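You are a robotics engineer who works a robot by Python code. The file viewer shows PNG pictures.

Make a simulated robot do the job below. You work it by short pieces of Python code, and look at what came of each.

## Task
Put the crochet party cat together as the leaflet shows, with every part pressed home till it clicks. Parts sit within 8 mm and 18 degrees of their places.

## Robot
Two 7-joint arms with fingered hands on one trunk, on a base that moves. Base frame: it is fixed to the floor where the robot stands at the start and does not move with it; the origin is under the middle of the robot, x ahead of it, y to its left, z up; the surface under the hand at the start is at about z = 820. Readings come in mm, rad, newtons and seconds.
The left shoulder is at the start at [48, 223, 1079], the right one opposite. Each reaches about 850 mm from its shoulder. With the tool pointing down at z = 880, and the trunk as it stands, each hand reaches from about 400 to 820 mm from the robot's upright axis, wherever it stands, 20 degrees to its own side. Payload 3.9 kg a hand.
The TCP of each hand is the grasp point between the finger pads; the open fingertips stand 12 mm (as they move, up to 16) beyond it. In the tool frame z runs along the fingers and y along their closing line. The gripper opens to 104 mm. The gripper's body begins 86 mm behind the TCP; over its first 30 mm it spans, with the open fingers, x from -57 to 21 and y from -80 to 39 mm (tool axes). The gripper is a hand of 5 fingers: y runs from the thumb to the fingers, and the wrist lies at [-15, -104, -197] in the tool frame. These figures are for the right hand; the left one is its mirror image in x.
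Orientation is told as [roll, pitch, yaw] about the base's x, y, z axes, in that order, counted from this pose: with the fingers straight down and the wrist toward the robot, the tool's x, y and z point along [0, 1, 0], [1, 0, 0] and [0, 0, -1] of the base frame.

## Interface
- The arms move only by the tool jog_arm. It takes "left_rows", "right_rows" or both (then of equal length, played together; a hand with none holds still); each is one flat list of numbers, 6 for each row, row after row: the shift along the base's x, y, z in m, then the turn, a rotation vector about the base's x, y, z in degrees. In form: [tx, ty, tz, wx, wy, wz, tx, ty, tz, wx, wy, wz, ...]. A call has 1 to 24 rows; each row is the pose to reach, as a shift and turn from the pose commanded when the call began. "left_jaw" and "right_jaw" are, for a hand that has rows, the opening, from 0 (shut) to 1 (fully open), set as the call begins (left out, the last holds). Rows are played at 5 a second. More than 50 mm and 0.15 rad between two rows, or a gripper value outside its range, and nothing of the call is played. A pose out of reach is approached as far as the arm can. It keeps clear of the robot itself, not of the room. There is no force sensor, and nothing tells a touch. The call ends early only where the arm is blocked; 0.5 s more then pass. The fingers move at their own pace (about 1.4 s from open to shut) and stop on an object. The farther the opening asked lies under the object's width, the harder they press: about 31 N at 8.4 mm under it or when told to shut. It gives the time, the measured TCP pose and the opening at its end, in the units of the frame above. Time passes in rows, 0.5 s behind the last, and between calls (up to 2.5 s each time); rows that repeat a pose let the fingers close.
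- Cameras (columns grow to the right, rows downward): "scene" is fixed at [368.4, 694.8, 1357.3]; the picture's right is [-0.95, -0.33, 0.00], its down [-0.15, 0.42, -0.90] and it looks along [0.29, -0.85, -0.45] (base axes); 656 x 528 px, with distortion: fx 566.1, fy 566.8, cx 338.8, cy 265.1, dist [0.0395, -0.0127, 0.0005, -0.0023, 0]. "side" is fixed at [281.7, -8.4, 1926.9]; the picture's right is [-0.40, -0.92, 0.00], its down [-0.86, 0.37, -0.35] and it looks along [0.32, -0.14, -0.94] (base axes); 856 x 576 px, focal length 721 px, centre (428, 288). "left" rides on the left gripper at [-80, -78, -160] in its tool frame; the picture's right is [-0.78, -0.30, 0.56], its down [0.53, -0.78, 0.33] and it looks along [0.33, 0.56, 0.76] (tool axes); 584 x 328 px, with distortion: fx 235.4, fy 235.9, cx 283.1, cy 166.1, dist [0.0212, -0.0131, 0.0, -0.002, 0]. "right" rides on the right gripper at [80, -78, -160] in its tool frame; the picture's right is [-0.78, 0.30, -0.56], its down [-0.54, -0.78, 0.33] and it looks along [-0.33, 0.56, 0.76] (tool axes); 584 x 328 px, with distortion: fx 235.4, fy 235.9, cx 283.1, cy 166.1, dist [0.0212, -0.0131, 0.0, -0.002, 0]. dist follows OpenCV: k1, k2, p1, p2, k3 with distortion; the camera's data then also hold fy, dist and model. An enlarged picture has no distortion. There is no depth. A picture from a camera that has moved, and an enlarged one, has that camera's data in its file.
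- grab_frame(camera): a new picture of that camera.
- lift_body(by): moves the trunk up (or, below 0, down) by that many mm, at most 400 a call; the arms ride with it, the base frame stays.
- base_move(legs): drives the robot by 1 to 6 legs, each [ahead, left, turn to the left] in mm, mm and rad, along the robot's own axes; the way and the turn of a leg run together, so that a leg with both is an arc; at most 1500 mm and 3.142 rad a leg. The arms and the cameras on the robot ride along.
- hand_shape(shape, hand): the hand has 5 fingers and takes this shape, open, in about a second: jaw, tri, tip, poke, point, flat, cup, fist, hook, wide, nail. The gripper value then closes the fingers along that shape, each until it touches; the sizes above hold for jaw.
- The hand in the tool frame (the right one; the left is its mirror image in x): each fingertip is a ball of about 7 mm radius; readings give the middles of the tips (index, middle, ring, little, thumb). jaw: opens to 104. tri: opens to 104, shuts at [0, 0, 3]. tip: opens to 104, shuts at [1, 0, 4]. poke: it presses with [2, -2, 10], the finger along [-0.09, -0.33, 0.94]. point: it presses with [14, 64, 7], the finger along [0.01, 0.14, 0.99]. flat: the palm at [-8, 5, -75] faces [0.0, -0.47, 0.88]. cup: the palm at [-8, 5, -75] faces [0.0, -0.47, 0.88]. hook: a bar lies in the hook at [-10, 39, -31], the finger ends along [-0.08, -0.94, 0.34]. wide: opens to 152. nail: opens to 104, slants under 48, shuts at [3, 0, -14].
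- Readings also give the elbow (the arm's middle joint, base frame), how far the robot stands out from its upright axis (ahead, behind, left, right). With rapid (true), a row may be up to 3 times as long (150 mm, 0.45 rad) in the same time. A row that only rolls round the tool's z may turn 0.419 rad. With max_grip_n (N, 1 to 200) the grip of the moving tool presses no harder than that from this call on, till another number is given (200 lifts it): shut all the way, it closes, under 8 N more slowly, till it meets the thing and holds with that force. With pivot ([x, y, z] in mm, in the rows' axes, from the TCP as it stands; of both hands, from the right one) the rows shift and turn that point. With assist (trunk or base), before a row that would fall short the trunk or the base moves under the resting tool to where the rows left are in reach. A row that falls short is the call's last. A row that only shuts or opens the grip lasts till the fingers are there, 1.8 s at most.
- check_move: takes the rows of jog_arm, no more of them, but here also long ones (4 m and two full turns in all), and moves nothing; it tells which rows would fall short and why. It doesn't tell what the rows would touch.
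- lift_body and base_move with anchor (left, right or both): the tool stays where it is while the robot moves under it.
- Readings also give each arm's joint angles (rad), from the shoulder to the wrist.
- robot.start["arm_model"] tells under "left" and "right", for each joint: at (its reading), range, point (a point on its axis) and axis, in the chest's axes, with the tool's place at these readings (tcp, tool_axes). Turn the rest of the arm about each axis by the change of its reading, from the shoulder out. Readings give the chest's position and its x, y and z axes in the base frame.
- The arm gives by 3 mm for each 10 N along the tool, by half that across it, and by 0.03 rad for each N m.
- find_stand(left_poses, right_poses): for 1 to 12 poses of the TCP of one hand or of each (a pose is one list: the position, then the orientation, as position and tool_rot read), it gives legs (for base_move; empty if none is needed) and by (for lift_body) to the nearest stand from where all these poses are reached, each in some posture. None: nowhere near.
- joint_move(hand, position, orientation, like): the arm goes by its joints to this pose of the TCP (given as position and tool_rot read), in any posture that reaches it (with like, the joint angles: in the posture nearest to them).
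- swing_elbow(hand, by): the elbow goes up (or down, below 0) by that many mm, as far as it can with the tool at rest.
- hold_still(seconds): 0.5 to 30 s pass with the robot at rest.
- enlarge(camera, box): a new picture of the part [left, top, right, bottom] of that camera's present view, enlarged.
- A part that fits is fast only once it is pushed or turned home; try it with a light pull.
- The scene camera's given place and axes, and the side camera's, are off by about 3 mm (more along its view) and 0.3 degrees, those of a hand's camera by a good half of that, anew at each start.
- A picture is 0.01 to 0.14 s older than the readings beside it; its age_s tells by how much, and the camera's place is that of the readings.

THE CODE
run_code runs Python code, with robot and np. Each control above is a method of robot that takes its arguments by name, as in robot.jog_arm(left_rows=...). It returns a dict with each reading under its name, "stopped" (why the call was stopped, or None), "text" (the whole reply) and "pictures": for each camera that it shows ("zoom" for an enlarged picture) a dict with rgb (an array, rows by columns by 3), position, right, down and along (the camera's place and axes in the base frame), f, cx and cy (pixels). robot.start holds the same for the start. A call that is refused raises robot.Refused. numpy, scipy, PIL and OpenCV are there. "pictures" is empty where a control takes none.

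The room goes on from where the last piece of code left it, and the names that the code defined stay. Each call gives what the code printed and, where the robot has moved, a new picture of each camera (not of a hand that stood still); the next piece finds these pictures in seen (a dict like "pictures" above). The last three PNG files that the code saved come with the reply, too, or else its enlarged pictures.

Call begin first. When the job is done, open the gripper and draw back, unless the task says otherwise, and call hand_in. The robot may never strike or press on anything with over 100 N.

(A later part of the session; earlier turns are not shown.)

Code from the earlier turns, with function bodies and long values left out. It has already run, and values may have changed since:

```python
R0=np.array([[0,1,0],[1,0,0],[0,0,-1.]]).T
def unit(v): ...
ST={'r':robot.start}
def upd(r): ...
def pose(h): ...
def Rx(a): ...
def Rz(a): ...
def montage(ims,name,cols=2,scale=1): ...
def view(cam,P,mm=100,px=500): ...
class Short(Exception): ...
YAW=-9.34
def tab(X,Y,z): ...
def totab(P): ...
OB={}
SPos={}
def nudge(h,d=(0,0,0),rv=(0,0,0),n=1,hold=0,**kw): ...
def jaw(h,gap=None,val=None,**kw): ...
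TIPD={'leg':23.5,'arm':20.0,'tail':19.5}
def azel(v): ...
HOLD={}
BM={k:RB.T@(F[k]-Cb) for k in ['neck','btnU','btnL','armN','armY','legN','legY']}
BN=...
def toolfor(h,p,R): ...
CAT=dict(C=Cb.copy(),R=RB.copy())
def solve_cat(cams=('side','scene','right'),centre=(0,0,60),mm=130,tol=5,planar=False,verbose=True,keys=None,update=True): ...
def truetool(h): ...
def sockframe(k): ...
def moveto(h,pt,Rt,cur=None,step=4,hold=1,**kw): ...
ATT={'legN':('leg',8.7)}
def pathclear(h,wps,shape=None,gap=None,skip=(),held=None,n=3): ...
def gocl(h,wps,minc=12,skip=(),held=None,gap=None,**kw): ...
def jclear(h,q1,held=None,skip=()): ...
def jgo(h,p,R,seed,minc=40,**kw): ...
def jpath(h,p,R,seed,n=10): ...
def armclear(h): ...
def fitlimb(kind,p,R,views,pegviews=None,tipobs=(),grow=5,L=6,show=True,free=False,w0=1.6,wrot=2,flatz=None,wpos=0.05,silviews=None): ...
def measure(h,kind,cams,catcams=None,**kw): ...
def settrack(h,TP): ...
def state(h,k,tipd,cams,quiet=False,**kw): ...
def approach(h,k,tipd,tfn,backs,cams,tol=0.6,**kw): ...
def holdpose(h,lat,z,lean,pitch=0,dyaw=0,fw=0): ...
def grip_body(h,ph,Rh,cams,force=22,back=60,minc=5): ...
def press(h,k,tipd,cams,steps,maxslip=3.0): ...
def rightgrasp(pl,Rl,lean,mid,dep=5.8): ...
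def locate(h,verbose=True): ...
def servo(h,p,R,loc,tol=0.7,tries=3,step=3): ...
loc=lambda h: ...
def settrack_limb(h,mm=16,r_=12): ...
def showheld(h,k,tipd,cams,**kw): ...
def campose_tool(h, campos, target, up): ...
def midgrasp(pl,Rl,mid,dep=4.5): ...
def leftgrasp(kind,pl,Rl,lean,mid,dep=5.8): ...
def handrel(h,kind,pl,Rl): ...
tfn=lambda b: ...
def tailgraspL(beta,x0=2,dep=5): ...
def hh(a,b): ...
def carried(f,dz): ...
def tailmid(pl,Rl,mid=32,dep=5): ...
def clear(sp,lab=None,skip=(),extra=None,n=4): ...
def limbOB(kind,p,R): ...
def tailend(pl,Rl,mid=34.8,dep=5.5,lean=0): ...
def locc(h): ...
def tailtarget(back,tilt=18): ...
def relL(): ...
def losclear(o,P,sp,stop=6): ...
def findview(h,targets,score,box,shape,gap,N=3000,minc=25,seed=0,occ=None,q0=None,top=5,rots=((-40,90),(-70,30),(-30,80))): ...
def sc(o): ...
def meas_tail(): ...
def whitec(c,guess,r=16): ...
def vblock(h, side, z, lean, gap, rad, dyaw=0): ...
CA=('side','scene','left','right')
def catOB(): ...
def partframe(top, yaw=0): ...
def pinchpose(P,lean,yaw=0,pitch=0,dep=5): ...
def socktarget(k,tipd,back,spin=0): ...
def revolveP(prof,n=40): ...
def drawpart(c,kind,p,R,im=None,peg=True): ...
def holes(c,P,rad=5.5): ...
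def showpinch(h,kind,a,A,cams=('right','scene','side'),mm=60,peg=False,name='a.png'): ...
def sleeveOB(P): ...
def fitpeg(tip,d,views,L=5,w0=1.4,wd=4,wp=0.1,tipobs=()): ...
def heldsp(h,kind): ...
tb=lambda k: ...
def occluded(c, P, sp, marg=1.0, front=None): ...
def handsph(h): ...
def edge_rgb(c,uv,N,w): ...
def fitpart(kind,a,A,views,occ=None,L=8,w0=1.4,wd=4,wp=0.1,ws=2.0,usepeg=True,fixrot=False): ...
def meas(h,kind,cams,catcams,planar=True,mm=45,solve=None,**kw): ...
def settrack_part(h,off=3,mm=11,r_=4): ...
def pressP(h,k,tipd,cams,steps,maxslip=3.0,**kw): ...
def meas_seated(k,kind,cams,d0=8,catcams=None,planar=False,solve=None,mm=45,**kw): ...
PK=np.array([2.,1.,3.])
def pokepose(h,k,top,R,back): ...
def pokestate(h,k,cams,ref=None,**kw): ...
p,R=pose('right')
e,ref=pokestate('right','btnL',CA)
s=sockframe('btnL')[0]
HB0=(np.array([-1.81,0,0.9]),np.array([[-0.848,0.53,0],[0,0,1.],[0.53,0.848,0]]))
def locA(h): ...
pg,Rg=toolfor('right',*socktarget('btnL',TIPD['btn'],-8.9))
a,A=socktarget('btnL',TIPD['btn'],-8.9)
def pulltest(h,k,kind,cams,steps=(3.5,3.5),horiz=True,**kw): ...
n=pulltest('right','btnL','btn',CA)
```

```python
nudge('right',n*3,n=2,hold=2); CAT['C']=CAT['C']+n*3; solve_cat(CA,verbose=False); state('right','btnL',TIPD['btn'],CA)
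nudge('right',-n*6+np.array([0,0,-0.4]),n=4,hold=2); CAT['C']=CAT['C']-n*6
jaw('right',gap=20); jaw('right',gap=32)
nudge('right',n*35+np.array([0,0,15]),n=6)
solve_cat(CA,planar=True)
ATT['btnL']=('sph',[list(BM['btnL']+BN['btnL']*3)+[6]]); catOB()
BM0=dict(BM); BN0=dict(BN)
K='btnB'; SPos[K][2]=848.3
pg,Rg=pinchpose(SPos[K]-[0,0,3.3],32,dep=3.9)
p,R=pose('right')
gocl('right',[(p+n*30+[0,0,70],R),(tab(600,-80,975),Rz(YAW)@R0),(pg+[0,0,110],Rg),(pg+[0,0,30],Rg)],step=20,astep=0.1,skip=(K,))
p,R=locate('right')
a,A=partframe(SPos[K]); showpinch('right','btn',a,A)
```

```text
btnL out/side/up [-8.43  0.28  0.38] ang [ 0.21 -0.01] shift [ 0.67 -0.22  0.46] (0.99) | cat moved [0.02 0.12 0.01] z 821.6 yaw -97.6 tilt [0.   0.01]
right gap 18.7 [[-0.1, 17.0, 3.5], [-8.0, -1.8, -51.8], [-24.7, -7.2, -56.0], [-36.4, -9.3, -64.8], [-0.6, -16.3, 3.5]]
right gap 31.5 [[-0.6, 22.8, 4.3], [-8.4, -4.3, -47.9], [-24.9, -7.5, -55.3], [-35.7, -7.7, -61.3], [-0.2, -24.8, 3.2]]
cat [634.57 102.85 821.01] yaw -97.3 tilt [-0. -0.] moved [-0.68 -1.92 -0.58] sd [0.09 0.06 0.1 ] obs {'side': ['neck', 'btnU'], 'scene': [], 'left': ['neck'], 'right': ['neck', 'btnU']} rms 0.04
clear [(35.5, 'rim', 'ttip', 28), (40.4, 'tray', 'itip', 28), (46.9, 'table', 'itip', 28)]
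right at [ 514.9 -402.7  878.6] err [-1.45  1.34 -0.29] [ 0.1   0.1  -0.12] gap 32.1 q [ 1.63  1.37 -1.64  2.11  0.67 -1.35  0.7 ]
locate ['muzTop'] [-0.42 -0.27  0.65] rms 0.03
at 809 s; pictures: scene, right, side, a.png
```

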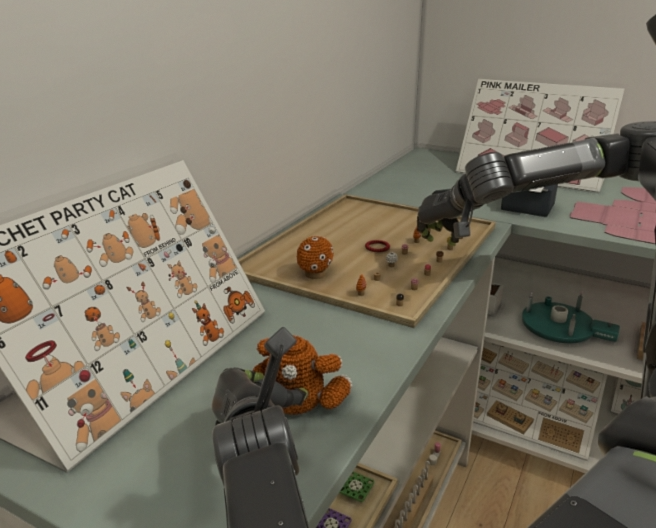

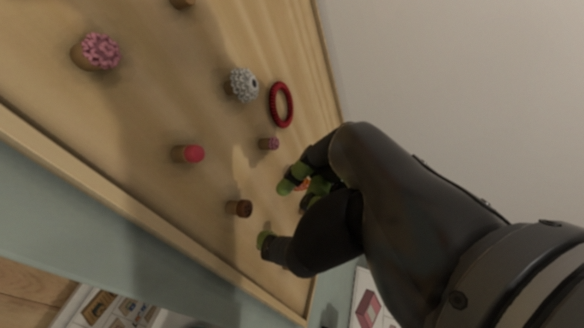

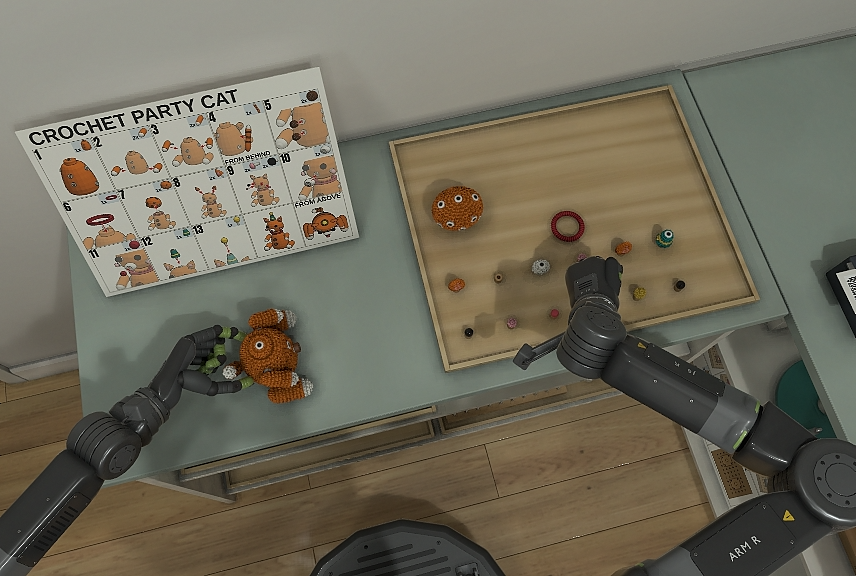

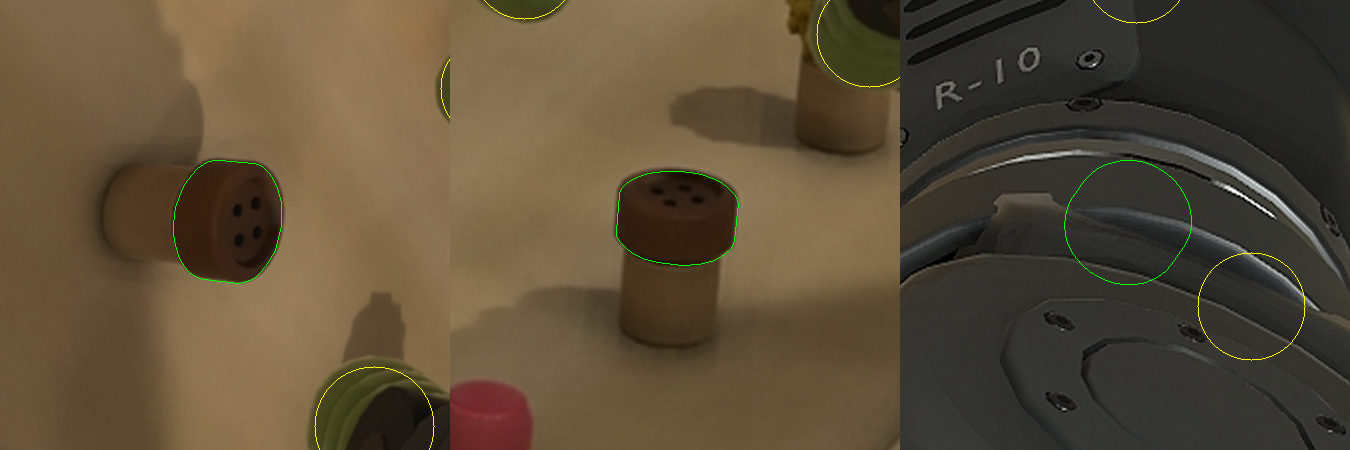

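```python
def pick_small(K,kind,pg,Rg,a,A,force=10,locf=None,gap0=20):
    locf=locf or loc
    servo('right',pg+[0,0,12],Rg,locf,step=5,tol=1.0)
    servo('right',pg,Rg,locf,step=3,tol=0.55)
    jaw('right',gap=gap0,max_grip_n=5)
    jaw('right',gap=max(gap0-13,0),max_grip_n=5); jaw('right',val=0,max_grip_n=force)
    p,R=locf('right'); HOLD['right']=(R.T@(a-p),R.T@A); print(HOLD['right'][0],HOLD['right'][1][:,1])
    nudge('right',(0,0,6),n=4); nudge('right',(0,0,16),n=4,hold=1)
    p,R=locf('right'); b,B=p+R@HOLD['right'][0],R@HOLD['right'][1]
    showpinch('right',kind,b,B,peg=True,name='b.png'); print(ST['r']['right_finger_gap'])
    OB[K]=sleeveOB(SPos[K])
pick_small(K,'btn',pg,Rg,a,A)
pi_,Ri_=toolfor('right',*tb('btnU')(25)); p,R=pose('right'); n=CAT['R'][:,0]
gocl('right',[(p+[0,0,100],R),(tab(600,-60,975),Rz(YAW)@R0),(pi_+n*35+[0,0,45],Ri_),(pi_,Ri_)],held=heldsp('right','btn'),step=20,astep=0.1,skip=(K,))
a,A=meas('right','btn',('right','side','scene'),CA)
```

```text
servo right err(tool) [-0.69  1.2   0.48]
servo right err(tool) [-0.03  0.26  0.19]
right gap 19.0 [[0.6, 16.9, 4.3], [-8.3, -4.8, -46.2], [-24.9, -7.5, -55.3], [-35.3, -7.6, -61.1], [-1.1, -18.1, 3.1]]
right gap 11.0 [[1.5, 13.6, 3.7], [-8.3, -3.3, -52.5], [-25.7, -7.1, -60.0], [-36.2, -6.4, -65.3], [-0.9, -13.2, 2.4]]
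right gap 11.0 [[0.9, 12.3, 3.5], [-8.0, -2.8, -58.3], [-25.1, -6.7, -65.2], [-36.7, -5.9, -70.2], [-0.8, -13.2, 2.2]]
[-2.16 -0.12  1.24] [ 0.53 -0.    0.85]
11.0
clear [(26.9, 'body', 'held', 28), (48.2, 'tray', 'held', 0), (52.5, 'rim', 'ttip', 0)]
right at [624.6  26.8 896.9] err [ 0.34 -0.81 -0.8 ] [ 0.18 -0.09 -0.14] gap 11.1 q [ 1.29  0.74 -1.3   2.    0.83 -0.8   1.62]
tip(tool) [ 6.43 -0.42 15.54] moved [-0.04 -0.28  0.35] turn [ 0.7  -0.86 -0.44] origin [-1.99 -0.16  1.47] dir [ 0.51 -0.02  0.86]
at 828 s; pictures: scene, right, side, b.png, fit.png
```

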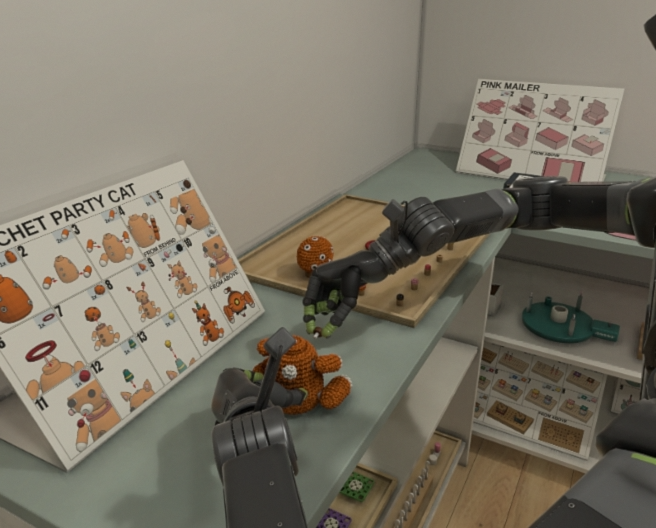

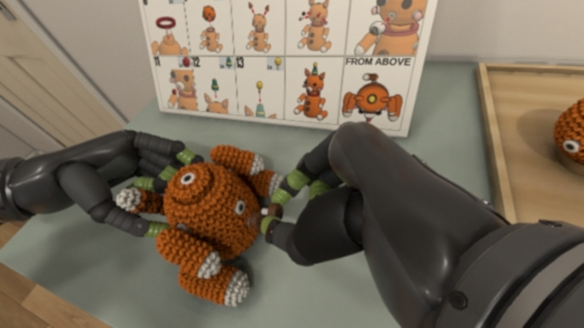

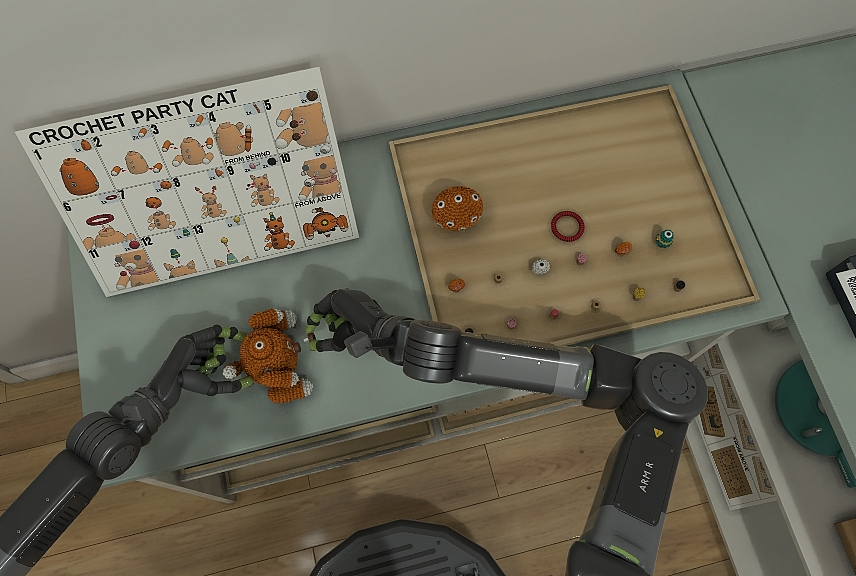

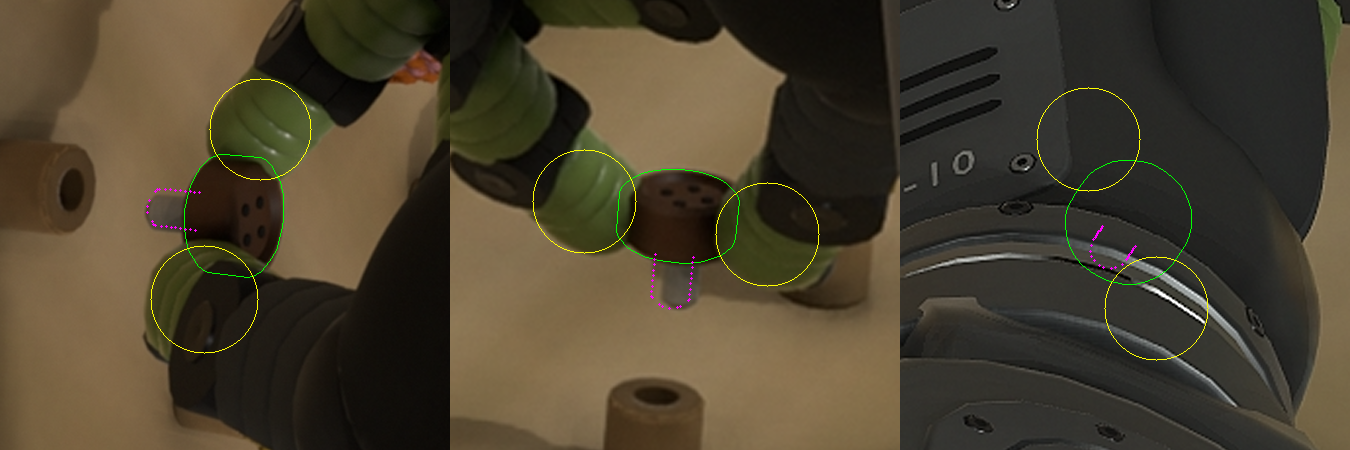

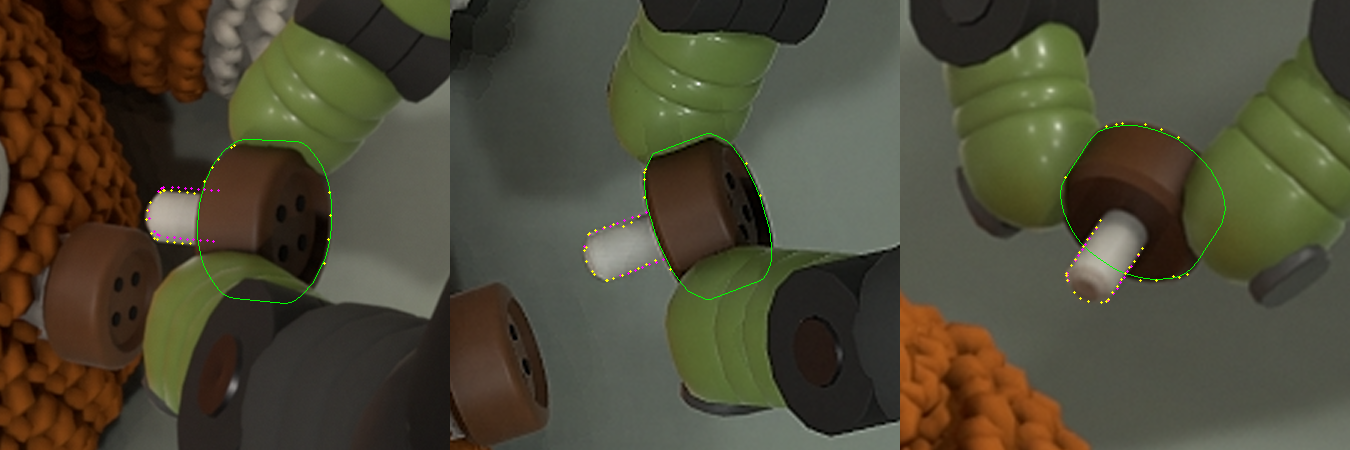

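```python
settrack_part('right',off=2,mm=9)
e=approach('right','btnU',TIPD['btn'],tb('btnU'),[12,3],CA,planar=True)
showheld('right','btnU',TIPD['btn'],('side','right'))
pressP('right','btnU',TIPD['btn'],CA,[3,2.5,2.5,2],planar=True)
showheld('right','btnU',TIPD['btn'],('side','right'),name='b.png')
```

```text
btnU out/side/up [12.84  1.17 -1.26] ang [0.54 0.06] shift [-0.   -0.03  0.03] (0.99) | cat moved [ 0.05 -0.04  0.01] z 821.0 yaw -97.0 tilt [0. 0.]
btnU out/side/up [ 2.27  0.37 -1.46] ang [-0.09 -0.21] shift [ 0.   -0.01  0.01] (1.00) | cat moved [-0.02  0.01 -0.  ] z 821.0 yaw -97.0 tilt [-0.  0.]
btnU out/side/up [ 3.58 -1.42  1.48] ang [0.05 0.52] shift [-0.   -0.02  0.02] (1.00) | cat moved [0.   0.01 0.01] z 821.0 yaw -97.0 tilt [0. 0.]
btnU out/side/up [ 2.83  0.57 -1.7 ] ang [-0.2  -0.24] shift [ 0.   -0.01  0.01] (1.00) | cat moved [ 0.   -0.   -0.01] z 821.0 yaw -97.0 tilt [ 0. -0.]
Traceback (most recent call last):
  File "code155", line 3, in <module>
    e=approach('right','btnU',TIPD['btn'],tb('btnU'),[12,3],CA,planar=True)
  File "code66", line 20, in approach
    if b>0 and b<=4 and np.linalg.norm(e[1:])>1.2: raise Short('not centred')
                                                   ^^^^^^^^^^^^^^^^^^^^^^^^^^
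Short: not centred
at 833 s; pictures: scene, right, side, 2495_zoom.png, 2496_zoom.png, 2498_zoom.png
```

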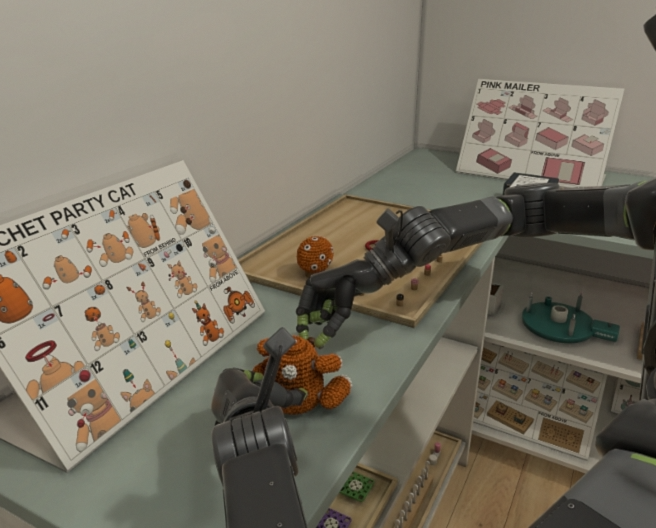

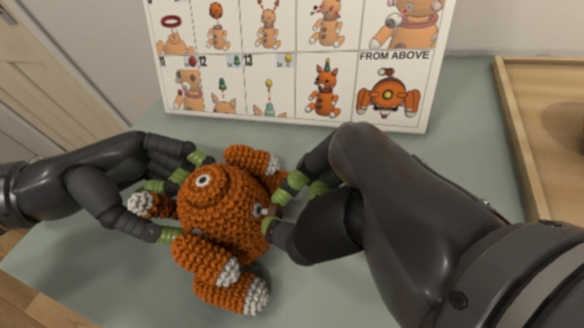

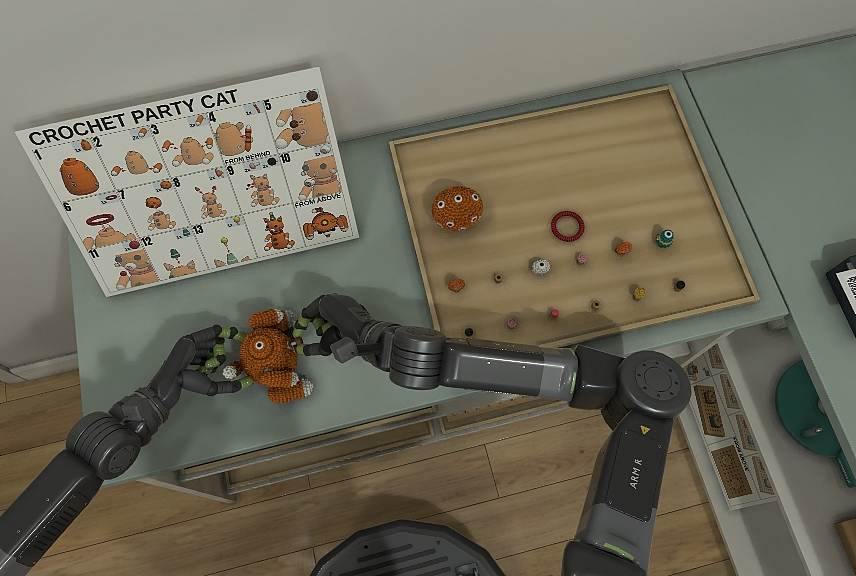

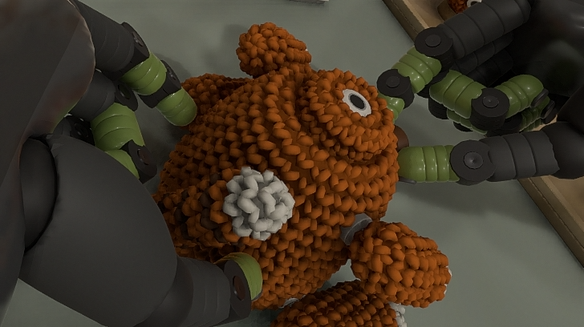

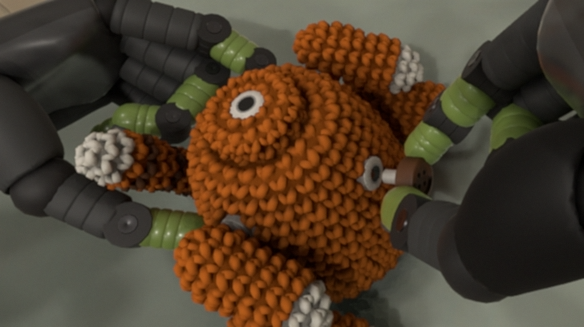

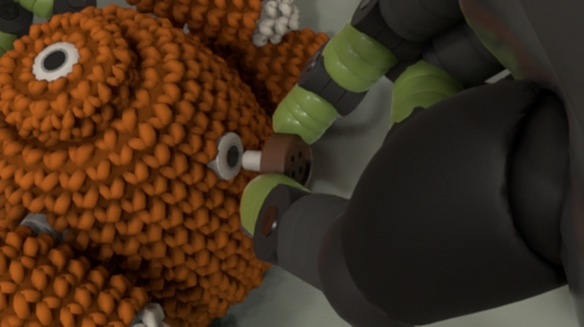

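```python
def centre(h,k,tipd,cams,back=3,tol=0.6,tries=6,gain=0.5,**kw):
    e,sh=state(h,k,tipd,cams,**kw)
    for j in range(tries):
        if np.linalg.norm(e[1:])<tol: return e
        Qs=sockframe(k)[1]; nudge(h,Qs@(np.array([back,0,0])-e)*gain,n=1,hold=2); e,sh=state(h,k,tipd,cams,**kw)
    if np.linalg.norm(e[1:])>1.0: raise Short('not centred')
    return e
e=centre('right','btnU',TIPD['btn'],CA,planar=True)
showheld('right','btnU',TIPD['btn'],('side','right'))
pressP('right','btnU',TIPD['btn'],CA,[e[0]+0.3,2.5,2.5,2],planar=True)
showheld('right','btnU',TIPD['btn'],('side','right'),name='b.png')
```

```text
btnU out/side/up [ 2.84  0.58 -1.71] ang [-0.2  -0.24] shift [ 0.   -0.01  0.01] (1.00) | cat moved [-0. -0. -0.] z 821.0 yaw -97.0 tilt [-0. -0.]
btnU out/side/up [ 3.52  0.23 -0.39] ang [ 0.02 -0.25] shift [ 0.   -0.01  0.01] (1.00) | cat moved [ 0.   -0.01 -0.  ] z 821.0 yaw -97.0 tilt [ 0. -0.]
  3.8 btnU out/side/up [-1.07  0.63 -0.66] ang [-0.04 -0.18] shift [-0.05 -0.03  0.  ] (1.00) | cat moved [0.02 0.01 0.01] z 821.0 yaw -97.0 tilt [0. 0.]
  6.3 btnU out/side/up [-3.36  0.44 -0.71] ang [-0.07 -0.19] shift [-0.01 -0.09  0.06] (0.97) | cat moved [ 0.02  0.02 -0.01] z 821.0 yaw -97.0 tilt [0. 0.]
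  8.8 btnU out/side/up [-5.35  0.27 -0.1 ] ang [ 0.03 -0.21] shift [ 0.02 -0.09  0.07] (0.98) | cat moved [ 0.02 -0.02 -0.  ] z 821.0 yaw -97.0 tilt [ 0. -0.]
 10.8 btnU out/side/up [-7.55  0.45 -0.37] ang [-0.07 -0.22] shift [-0.02 -0.07  0.04] (0.99) | cat moved [-0.02  0.02  0.01] z 821.0 yaw -97.0 tilt [-0.  0.]
at 837 s; pictures: scene, right, side, a.png, b.png
```

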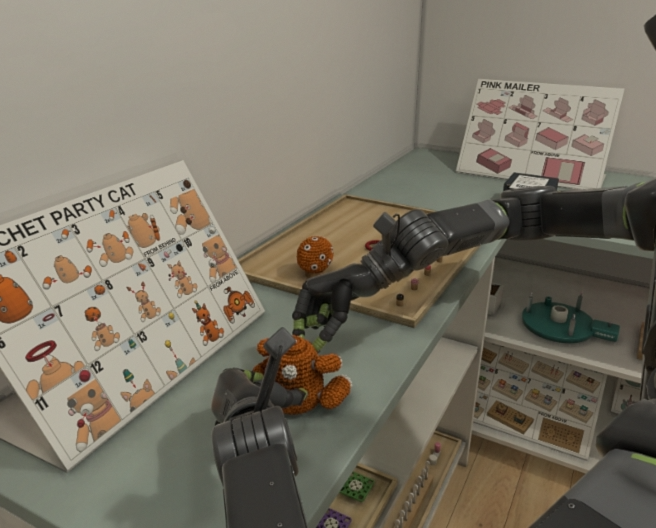

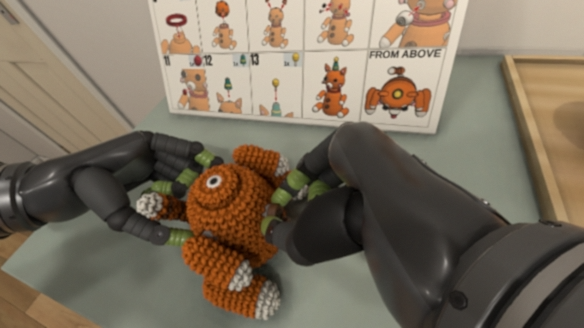

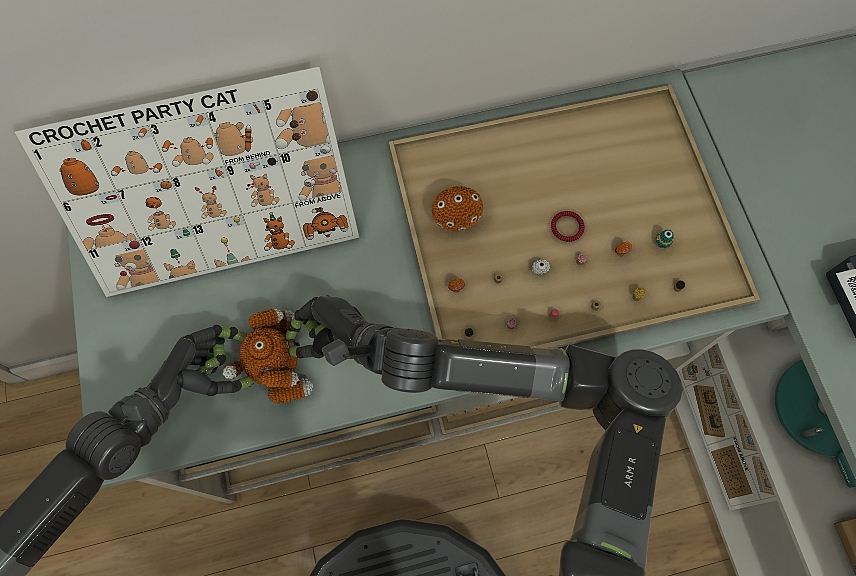

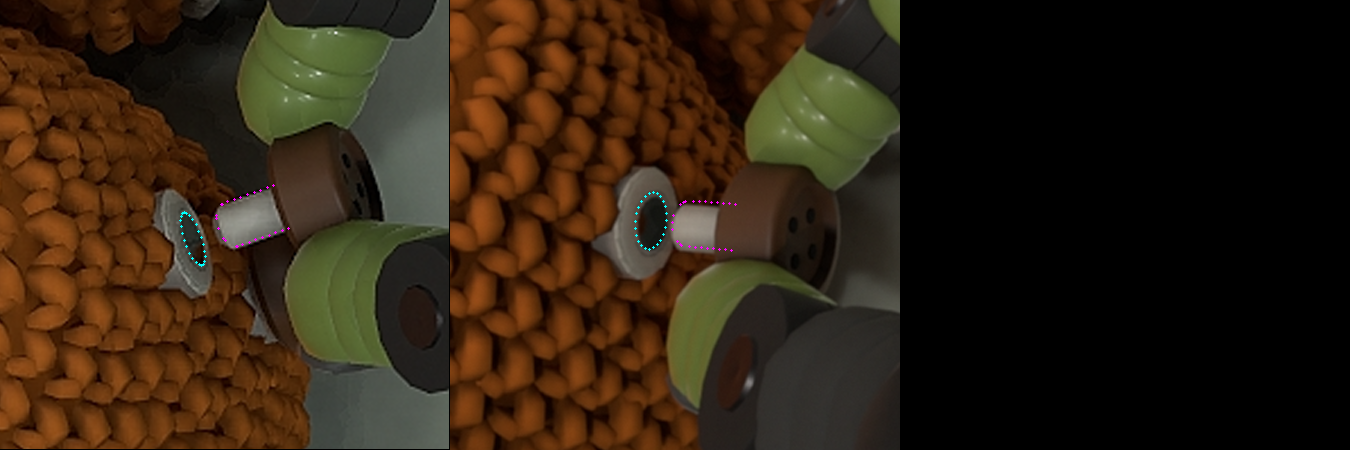

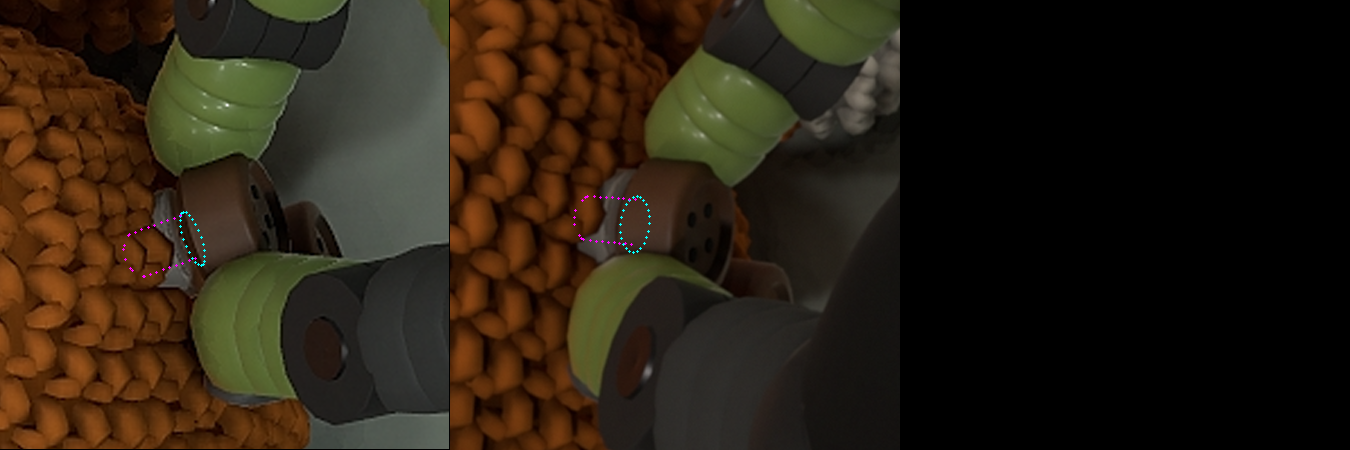

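```python
s,Qs=sockframe('btnU'); n=Qs[:,0]; nh=unit(n*[1,1,0])
nudge('right',-n*1.5,hold=2); nudge('right',-nh*2.5,n=2,hold=2); state('right','btnU',TIPD['btn'],CA,planar=True)
jaw('right',gap=17); jaw('right',gap=25)
nudge('right',n*26,n=7,hold=1)
r=upd(robot.hand_shape(shape='poke',hand='right'))
a,A=meas_seated('btnU','btn',('right','side'),wd=15,planar=True)
PK=np.array([2.2,-0.5,3.2])
p,R=pose('right')
moveto('right',*pokepose('right','btnU',7.5,R,8),step=5,hold=2); e,ref=pokestate('right','btnU',CA,planar=True)
moveto('right',*pokepose('right','btnU',7.5,R,2),step=2,hold=2); e,ref=pokestate('right','btnU',CA,planar=True)
if np.linalg.norm(e[1:])<3:
  for i in range(4):
    nudge('right',-unit(n+nh)*3.2,n=2,hold=2); e,_=pokestate('right','btnU',CA,ref,planar=True)
s=sockframe('btnU')[0]; montage([view(c,s+n*8,60,450) for c in ('side','right')],'a.png',2)
```

```text
btnU out/side/up [-8.52  0.87 -0.47] ang [-0.06 -0.19] shift [ 0.03 -0.02  0.03] (0.99) | cat moved [-0.09  2.45 -0.01] z 821.0 yaw -97.0 tilt [-0.  0.]
right gap 18.3 [[0.7, 15.2, 2.0], [-8.0, -2.3, -59.0], [-24.5, -4.0, -65.8], [-36.4, -5.7, -70.5], [-0.1, -14.7, 2.6]]
right gap 27.7 [[-0.6, 19.9, 4.1], [-8.8, -3.2, -49.8], [-24.6, -7.6, -57.6], [-37.0, -7.6, -63.4], [-0.5, -21.0, 3.1]]
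btnU seated [-9.28  1.3  -1.74] top [ 7.11  0.87 -1.34] [ 1.53 -1.38]
ball [ 16.56 -10.41   2.26] cat [609.36 206.68 821.  ] yaw -97.0 tilt [ 0. -0.] other gave None tip [3.8, -10.3, -0.1]
ball [11.39 -8.49  3.92] cat [609.35 206.68 821.01] yaw -97.0 tilt [-0.  0.] other gave None tip [4.4, -8.9, -1.7]
at 847 s; pictures: scene, right, side, fit.png, a.png
```

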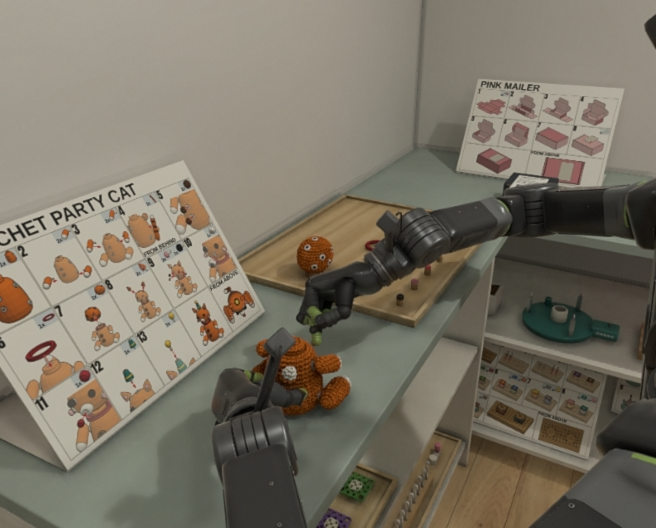

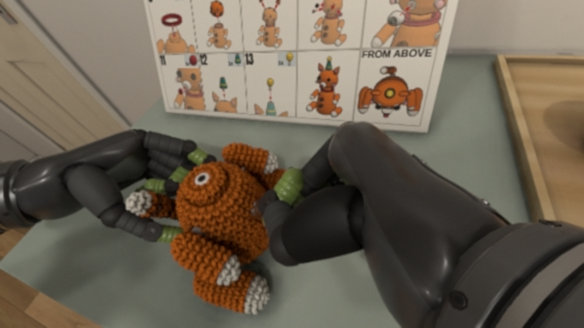

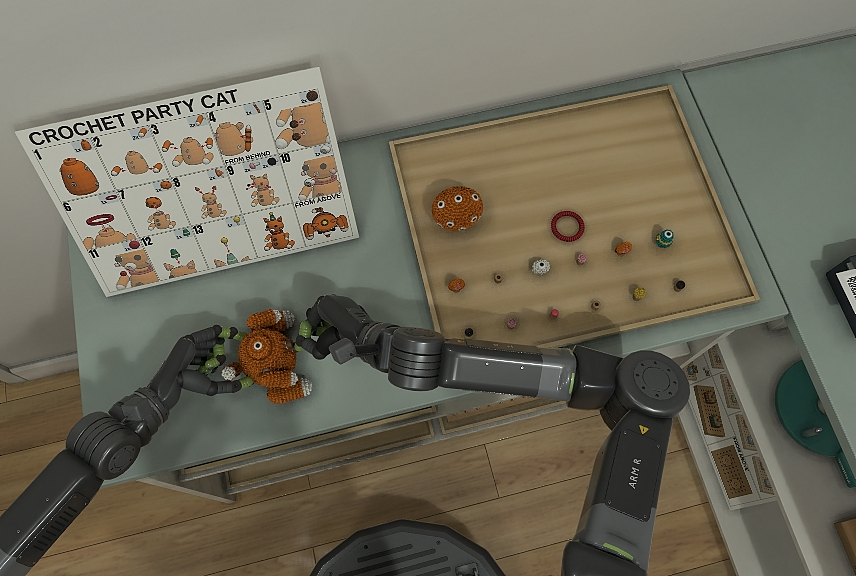

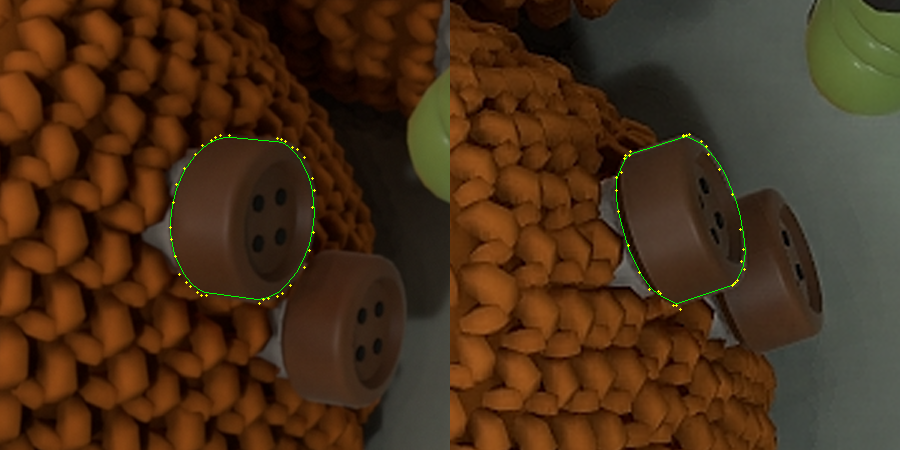

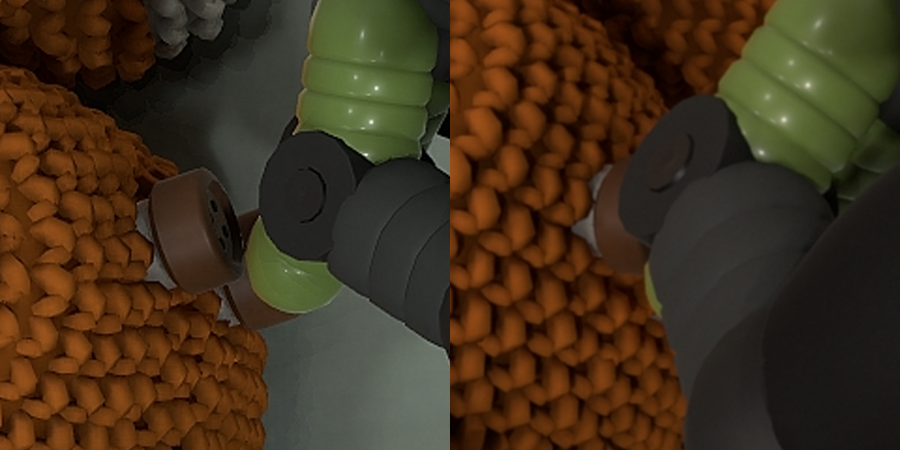

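```python
nudge('right',n*30+np.array([0,0,8]),n=6,hold=1)
r=upd(robot.hand_shape(shape='point',hand='right')); print(r['right_fingertips'])
r=upd(robot.hand_shape(shape='poke',hand='right')); print(r['right_fingertips'])
r=upd(robot.hold_still(seconds=0.7)); print(r['right_fingertips'])
```

```text
[[14.1, 64.6, -0.7], [-9.4, -8.0, -52.2], [-25.4, -10.6, -57.2], [-38.0, -9.8, -61.8], [19.0, 33.1, -27.1]]
[[1.7, 3.7, 4.8], [-8.6, -4.9, -43.7], [-25.0, -7.1, -48.4], [-37.7, -9.5, -54.3], [13.2, 1.3, -36.6]]
[[1.8, 1.3, 3.4], [-9.5, -4.4, -46.6], [-24.7, -7.5, -54.2], [-37.4, -8.9, -62.4], [5.8, -3.4, -40.8]]
at 853 s; pictures: scene, right, side
```

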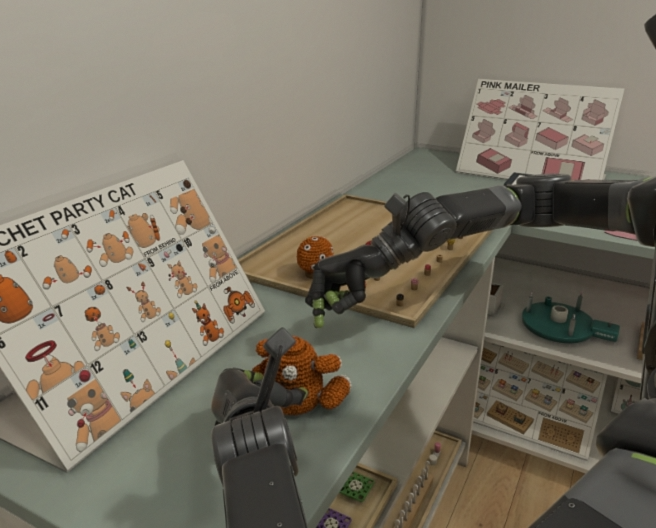

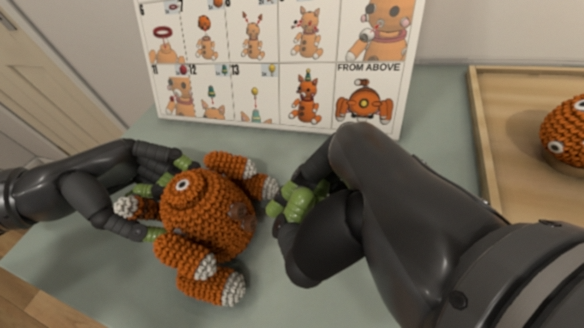

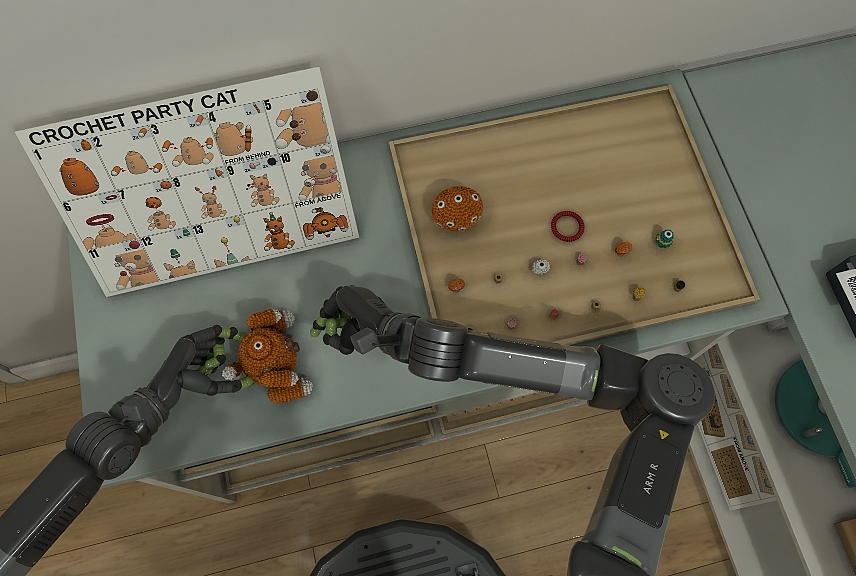

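```python
CAT['R']=Rz(1.1)@CAT['R']
PK=np.array([2.,0.8,3.3])
s,Qs=sockframe('btnU'); n=Qs[:,0]; nh=unit(n*[1,1,0])
R=Rz(azel(-nh)[0]-90)@Rx(58)@R0
moveto('right',*pokepose('right','btnU',7.3,R,9),step=5,hold=2); e,ref=pokestate('right','btnU',CA,planar=True)
moveto('right',*pokepose('right','btnU',7.3,R,2),step=2,hold=2); e,ref=pokestate('right','btnU',CA,planar=True)
if np.linalg.norm(e[1:])<3:
  for i in range(4):
    nudge('right',-unit(n+nh)*3.2,n=2,hold=2); e,_=pokestate('right','btnU',CA,ref,planar=True)
s=sockframe('btnU')[0]; montage([view(c,s+n*8,60,450) for c in ('side','right')],'a.png',2)
```

```text
ball [15.36  0.07 -3.1 ] cat [609.65 206.22 821.01] yaw -95.9 tilt [ 0. -0.] other gave None tip [1.8, 1.3, 3.4]
ball [ 9.51 -0.37  0.43] cat [609.66 206.21 820.99] yaw -95.9 tilt [ 0. -0.] other gave None tip [1.8, 1.3, 3.4]
ball [ 9.92 -4.47  2.58] cat [609.72 207.26 820.98] yaw -95.9 tilt [0. 0.] other gave [-0.07 -0.14  0.13] tip [3.1, -2.4, 2.1]
ball [10.38 -1.83  0.91] cat [610.62 209.66 821.  ] yaw -95.9 tilt [0. 0.] other gave [-0.57  0.    0.39] tip [1.3, -0.3, 2.3]
ball [10.42 -0.95  1.93] cat [610.43 211.38 821.01] yaw -95.9 tilt [0. 0.] other gave [-2.   -0.28  0.93] tip [2.0, 1.0, 3.3]
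ball [10.75  0.63  2.  ] cat [609.69 213.21 821.03] yaw -95.9 tilt [-0.  0.] other gave [-2.73 -0.43  1.28] tip [2.1, 0.9, 3.0]
at 861 s; pictures: scene, right, side, a.png
```

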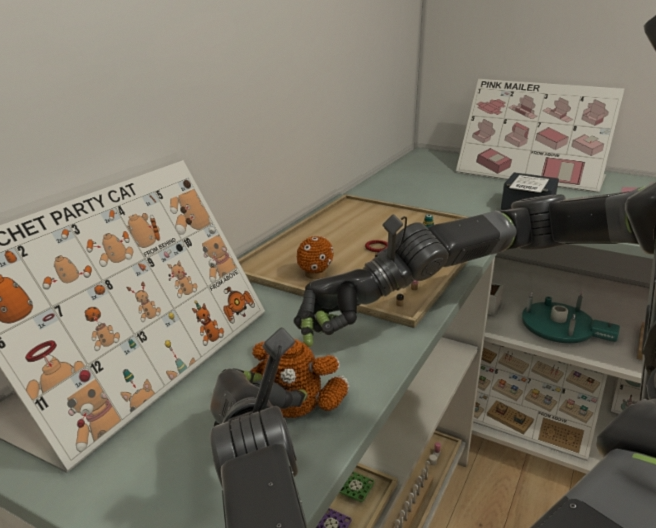

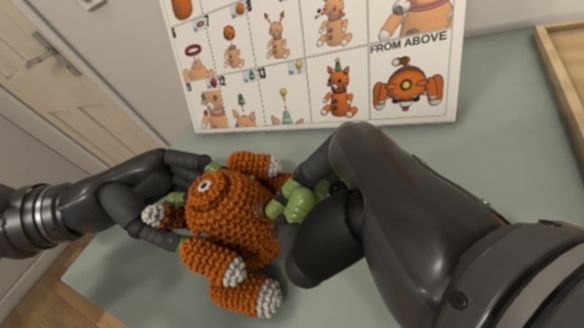

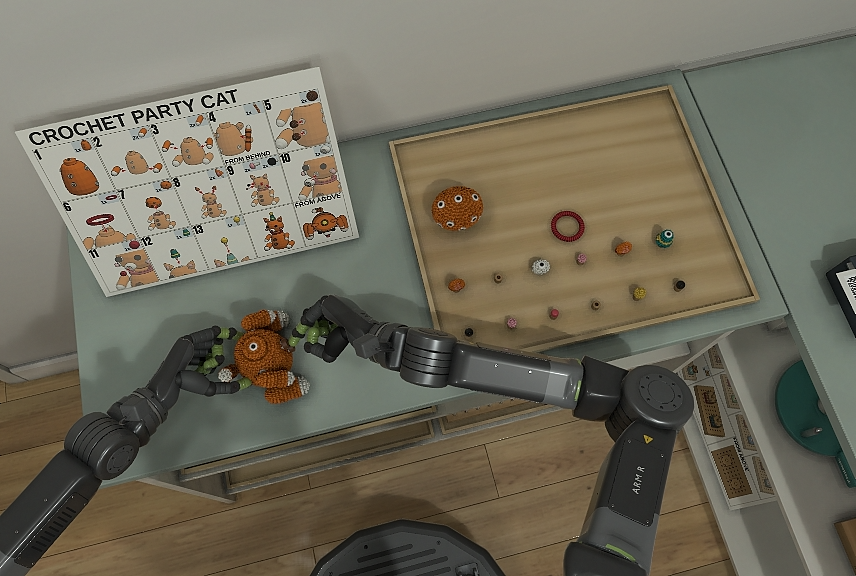

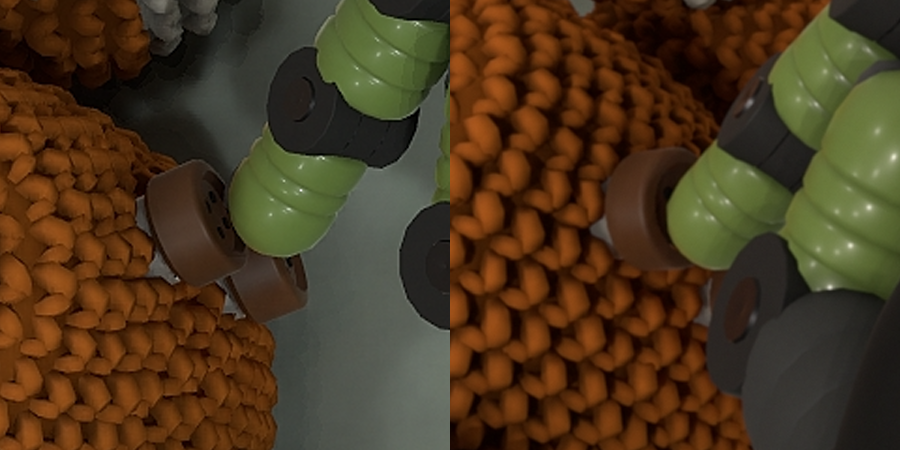

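```python
nudge('right',unit(n+nh)*13,n=6,hold=1); nudge('right',n*25,n=5,hold=1)
CAT['C']=CAT['C']+nh*4; solve_cat(CA,planar=True)
upd(robot.hand_shape(shape='tip',hand='right')); jaw('right',gap=29)
a,A=meas_seated('btnU','btn',('right','side'),wd=15,planar=True)
w=CAT['R'].T@(a-CAT['C']); dy=np.degrees(np.arctan2(w[1],w[0])); print('yaw corr',dy); CAT['R']=Rz(dy)@CAT['R']
HOLD['right']=HB0
pg,Rg=toolfor('right',*socktarget('btnU',TIPD['btn'],-8.9))
servo('right',pg+n*8,Rg,locA,step=5,tol=1); servo('right',pg+n*0.3,Rg,locA,step=2,tol=0.6)
print(ST['r']['right_fingertips'])
jaw('right',gap=19,max_grip_n=5); jaw('right',gap=8,max_grip_n=5); jaw('right',val=0,max_grip_n=8)
n=pulltest('right','btnU','btn',CA,steps=(3.5,3.5,2),planar=True)
showheld('right','btnU',TIPD['btn'],('side','right'))
```

```text
cat [636.52 106.6  821.  ] yaw -95.9 tilt [ 0. -0.] moved [ 0.72 -0.85 -0.03] sd [0.1  0.08 0.1 ] obs {'side': ['neck'], 'scene': [], 'left': ['neck'], 'right': ['neck']} rms 0.01
right gap 26.4 [[-0.2, 22.2, 4.4], [-9.5, -4.4, -46.6], [-24.6, -7.2, -56.2], [-35.7, -7.7, -62.0], [-0.1, -22.2, 2.1]]
btnU seated [-7.86 -0.51  0.83] top [8.53 0.19 1.17] [-2.45 -1.18]
yaw corr 0.2801211656244101
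servo right err(tool) [ 0.15 -0.25 -0.59]
servo right err(tool) [ 0.57 -0.5  -1.18]
[[-0.1, 20.3, 3.7], [-9.5, -4.4, -46.6], [-24.6, -7.2, -56.2], [-35.7, -7.7, -62.0], [-0.1, -22.2, 2.1]]
right gap 17.3 [[0.8, 13.9, 4.3], [-9.3, -4.5, -52.0], [-24.8, -7.1, -59.6], [-36.2, -8.5, -65.4], [-0.4, -14.2, 1.8]]
right gap 14.4 [[0.8, 13.9, 4.3], [-8.9, -2.2, -55.6], [-24.9, -5.0, -63.7], [-37.6, -6.3, -68.4], [0.1, -12.9, 2.7]]
right gap 13.3 [[1.1, 13.1, 4.0], [-7.8, -3.2, -58.1], [-25.1, -4.7, -64.9], [-37.1, -5.1, -69.7], [-0.5, -11.4, 1.9]]
btnU out/side/up [-9.35 -0.49 -0.61] ang [-0.07 -0.05] shift [-0.02 -0.9   0.65] (0.99) | cat moved [ 0. -0.  0.] z 821.0 yaw -95.6 tilt [ 0. -0.]
   body followed 1.8851285573323227
btnU out/side/up [-9.2  -0.72 -0.02] ang [-0.02 -0.05] shift [-0.09 -1.07  0.74] (0.98) | cat moved [ 0.01 -0.02  0.  ] z 821.0 yaw -95.6 tilt [ 0. -0.]
   body followed 6.651606349193518
btnU out/side/up [-8.24 -1.17  1.74] ang [0.   0.03] shift [ 0.07 -0.86  0.66] (0.94) | cat moved [-0. -0. -0.] z 821.0 yaw -95.6 tilt [-0.  0.]
   body followed 7.431142039047378
at 880 s; pictures: scene, right, side, fit.png, a.png
```

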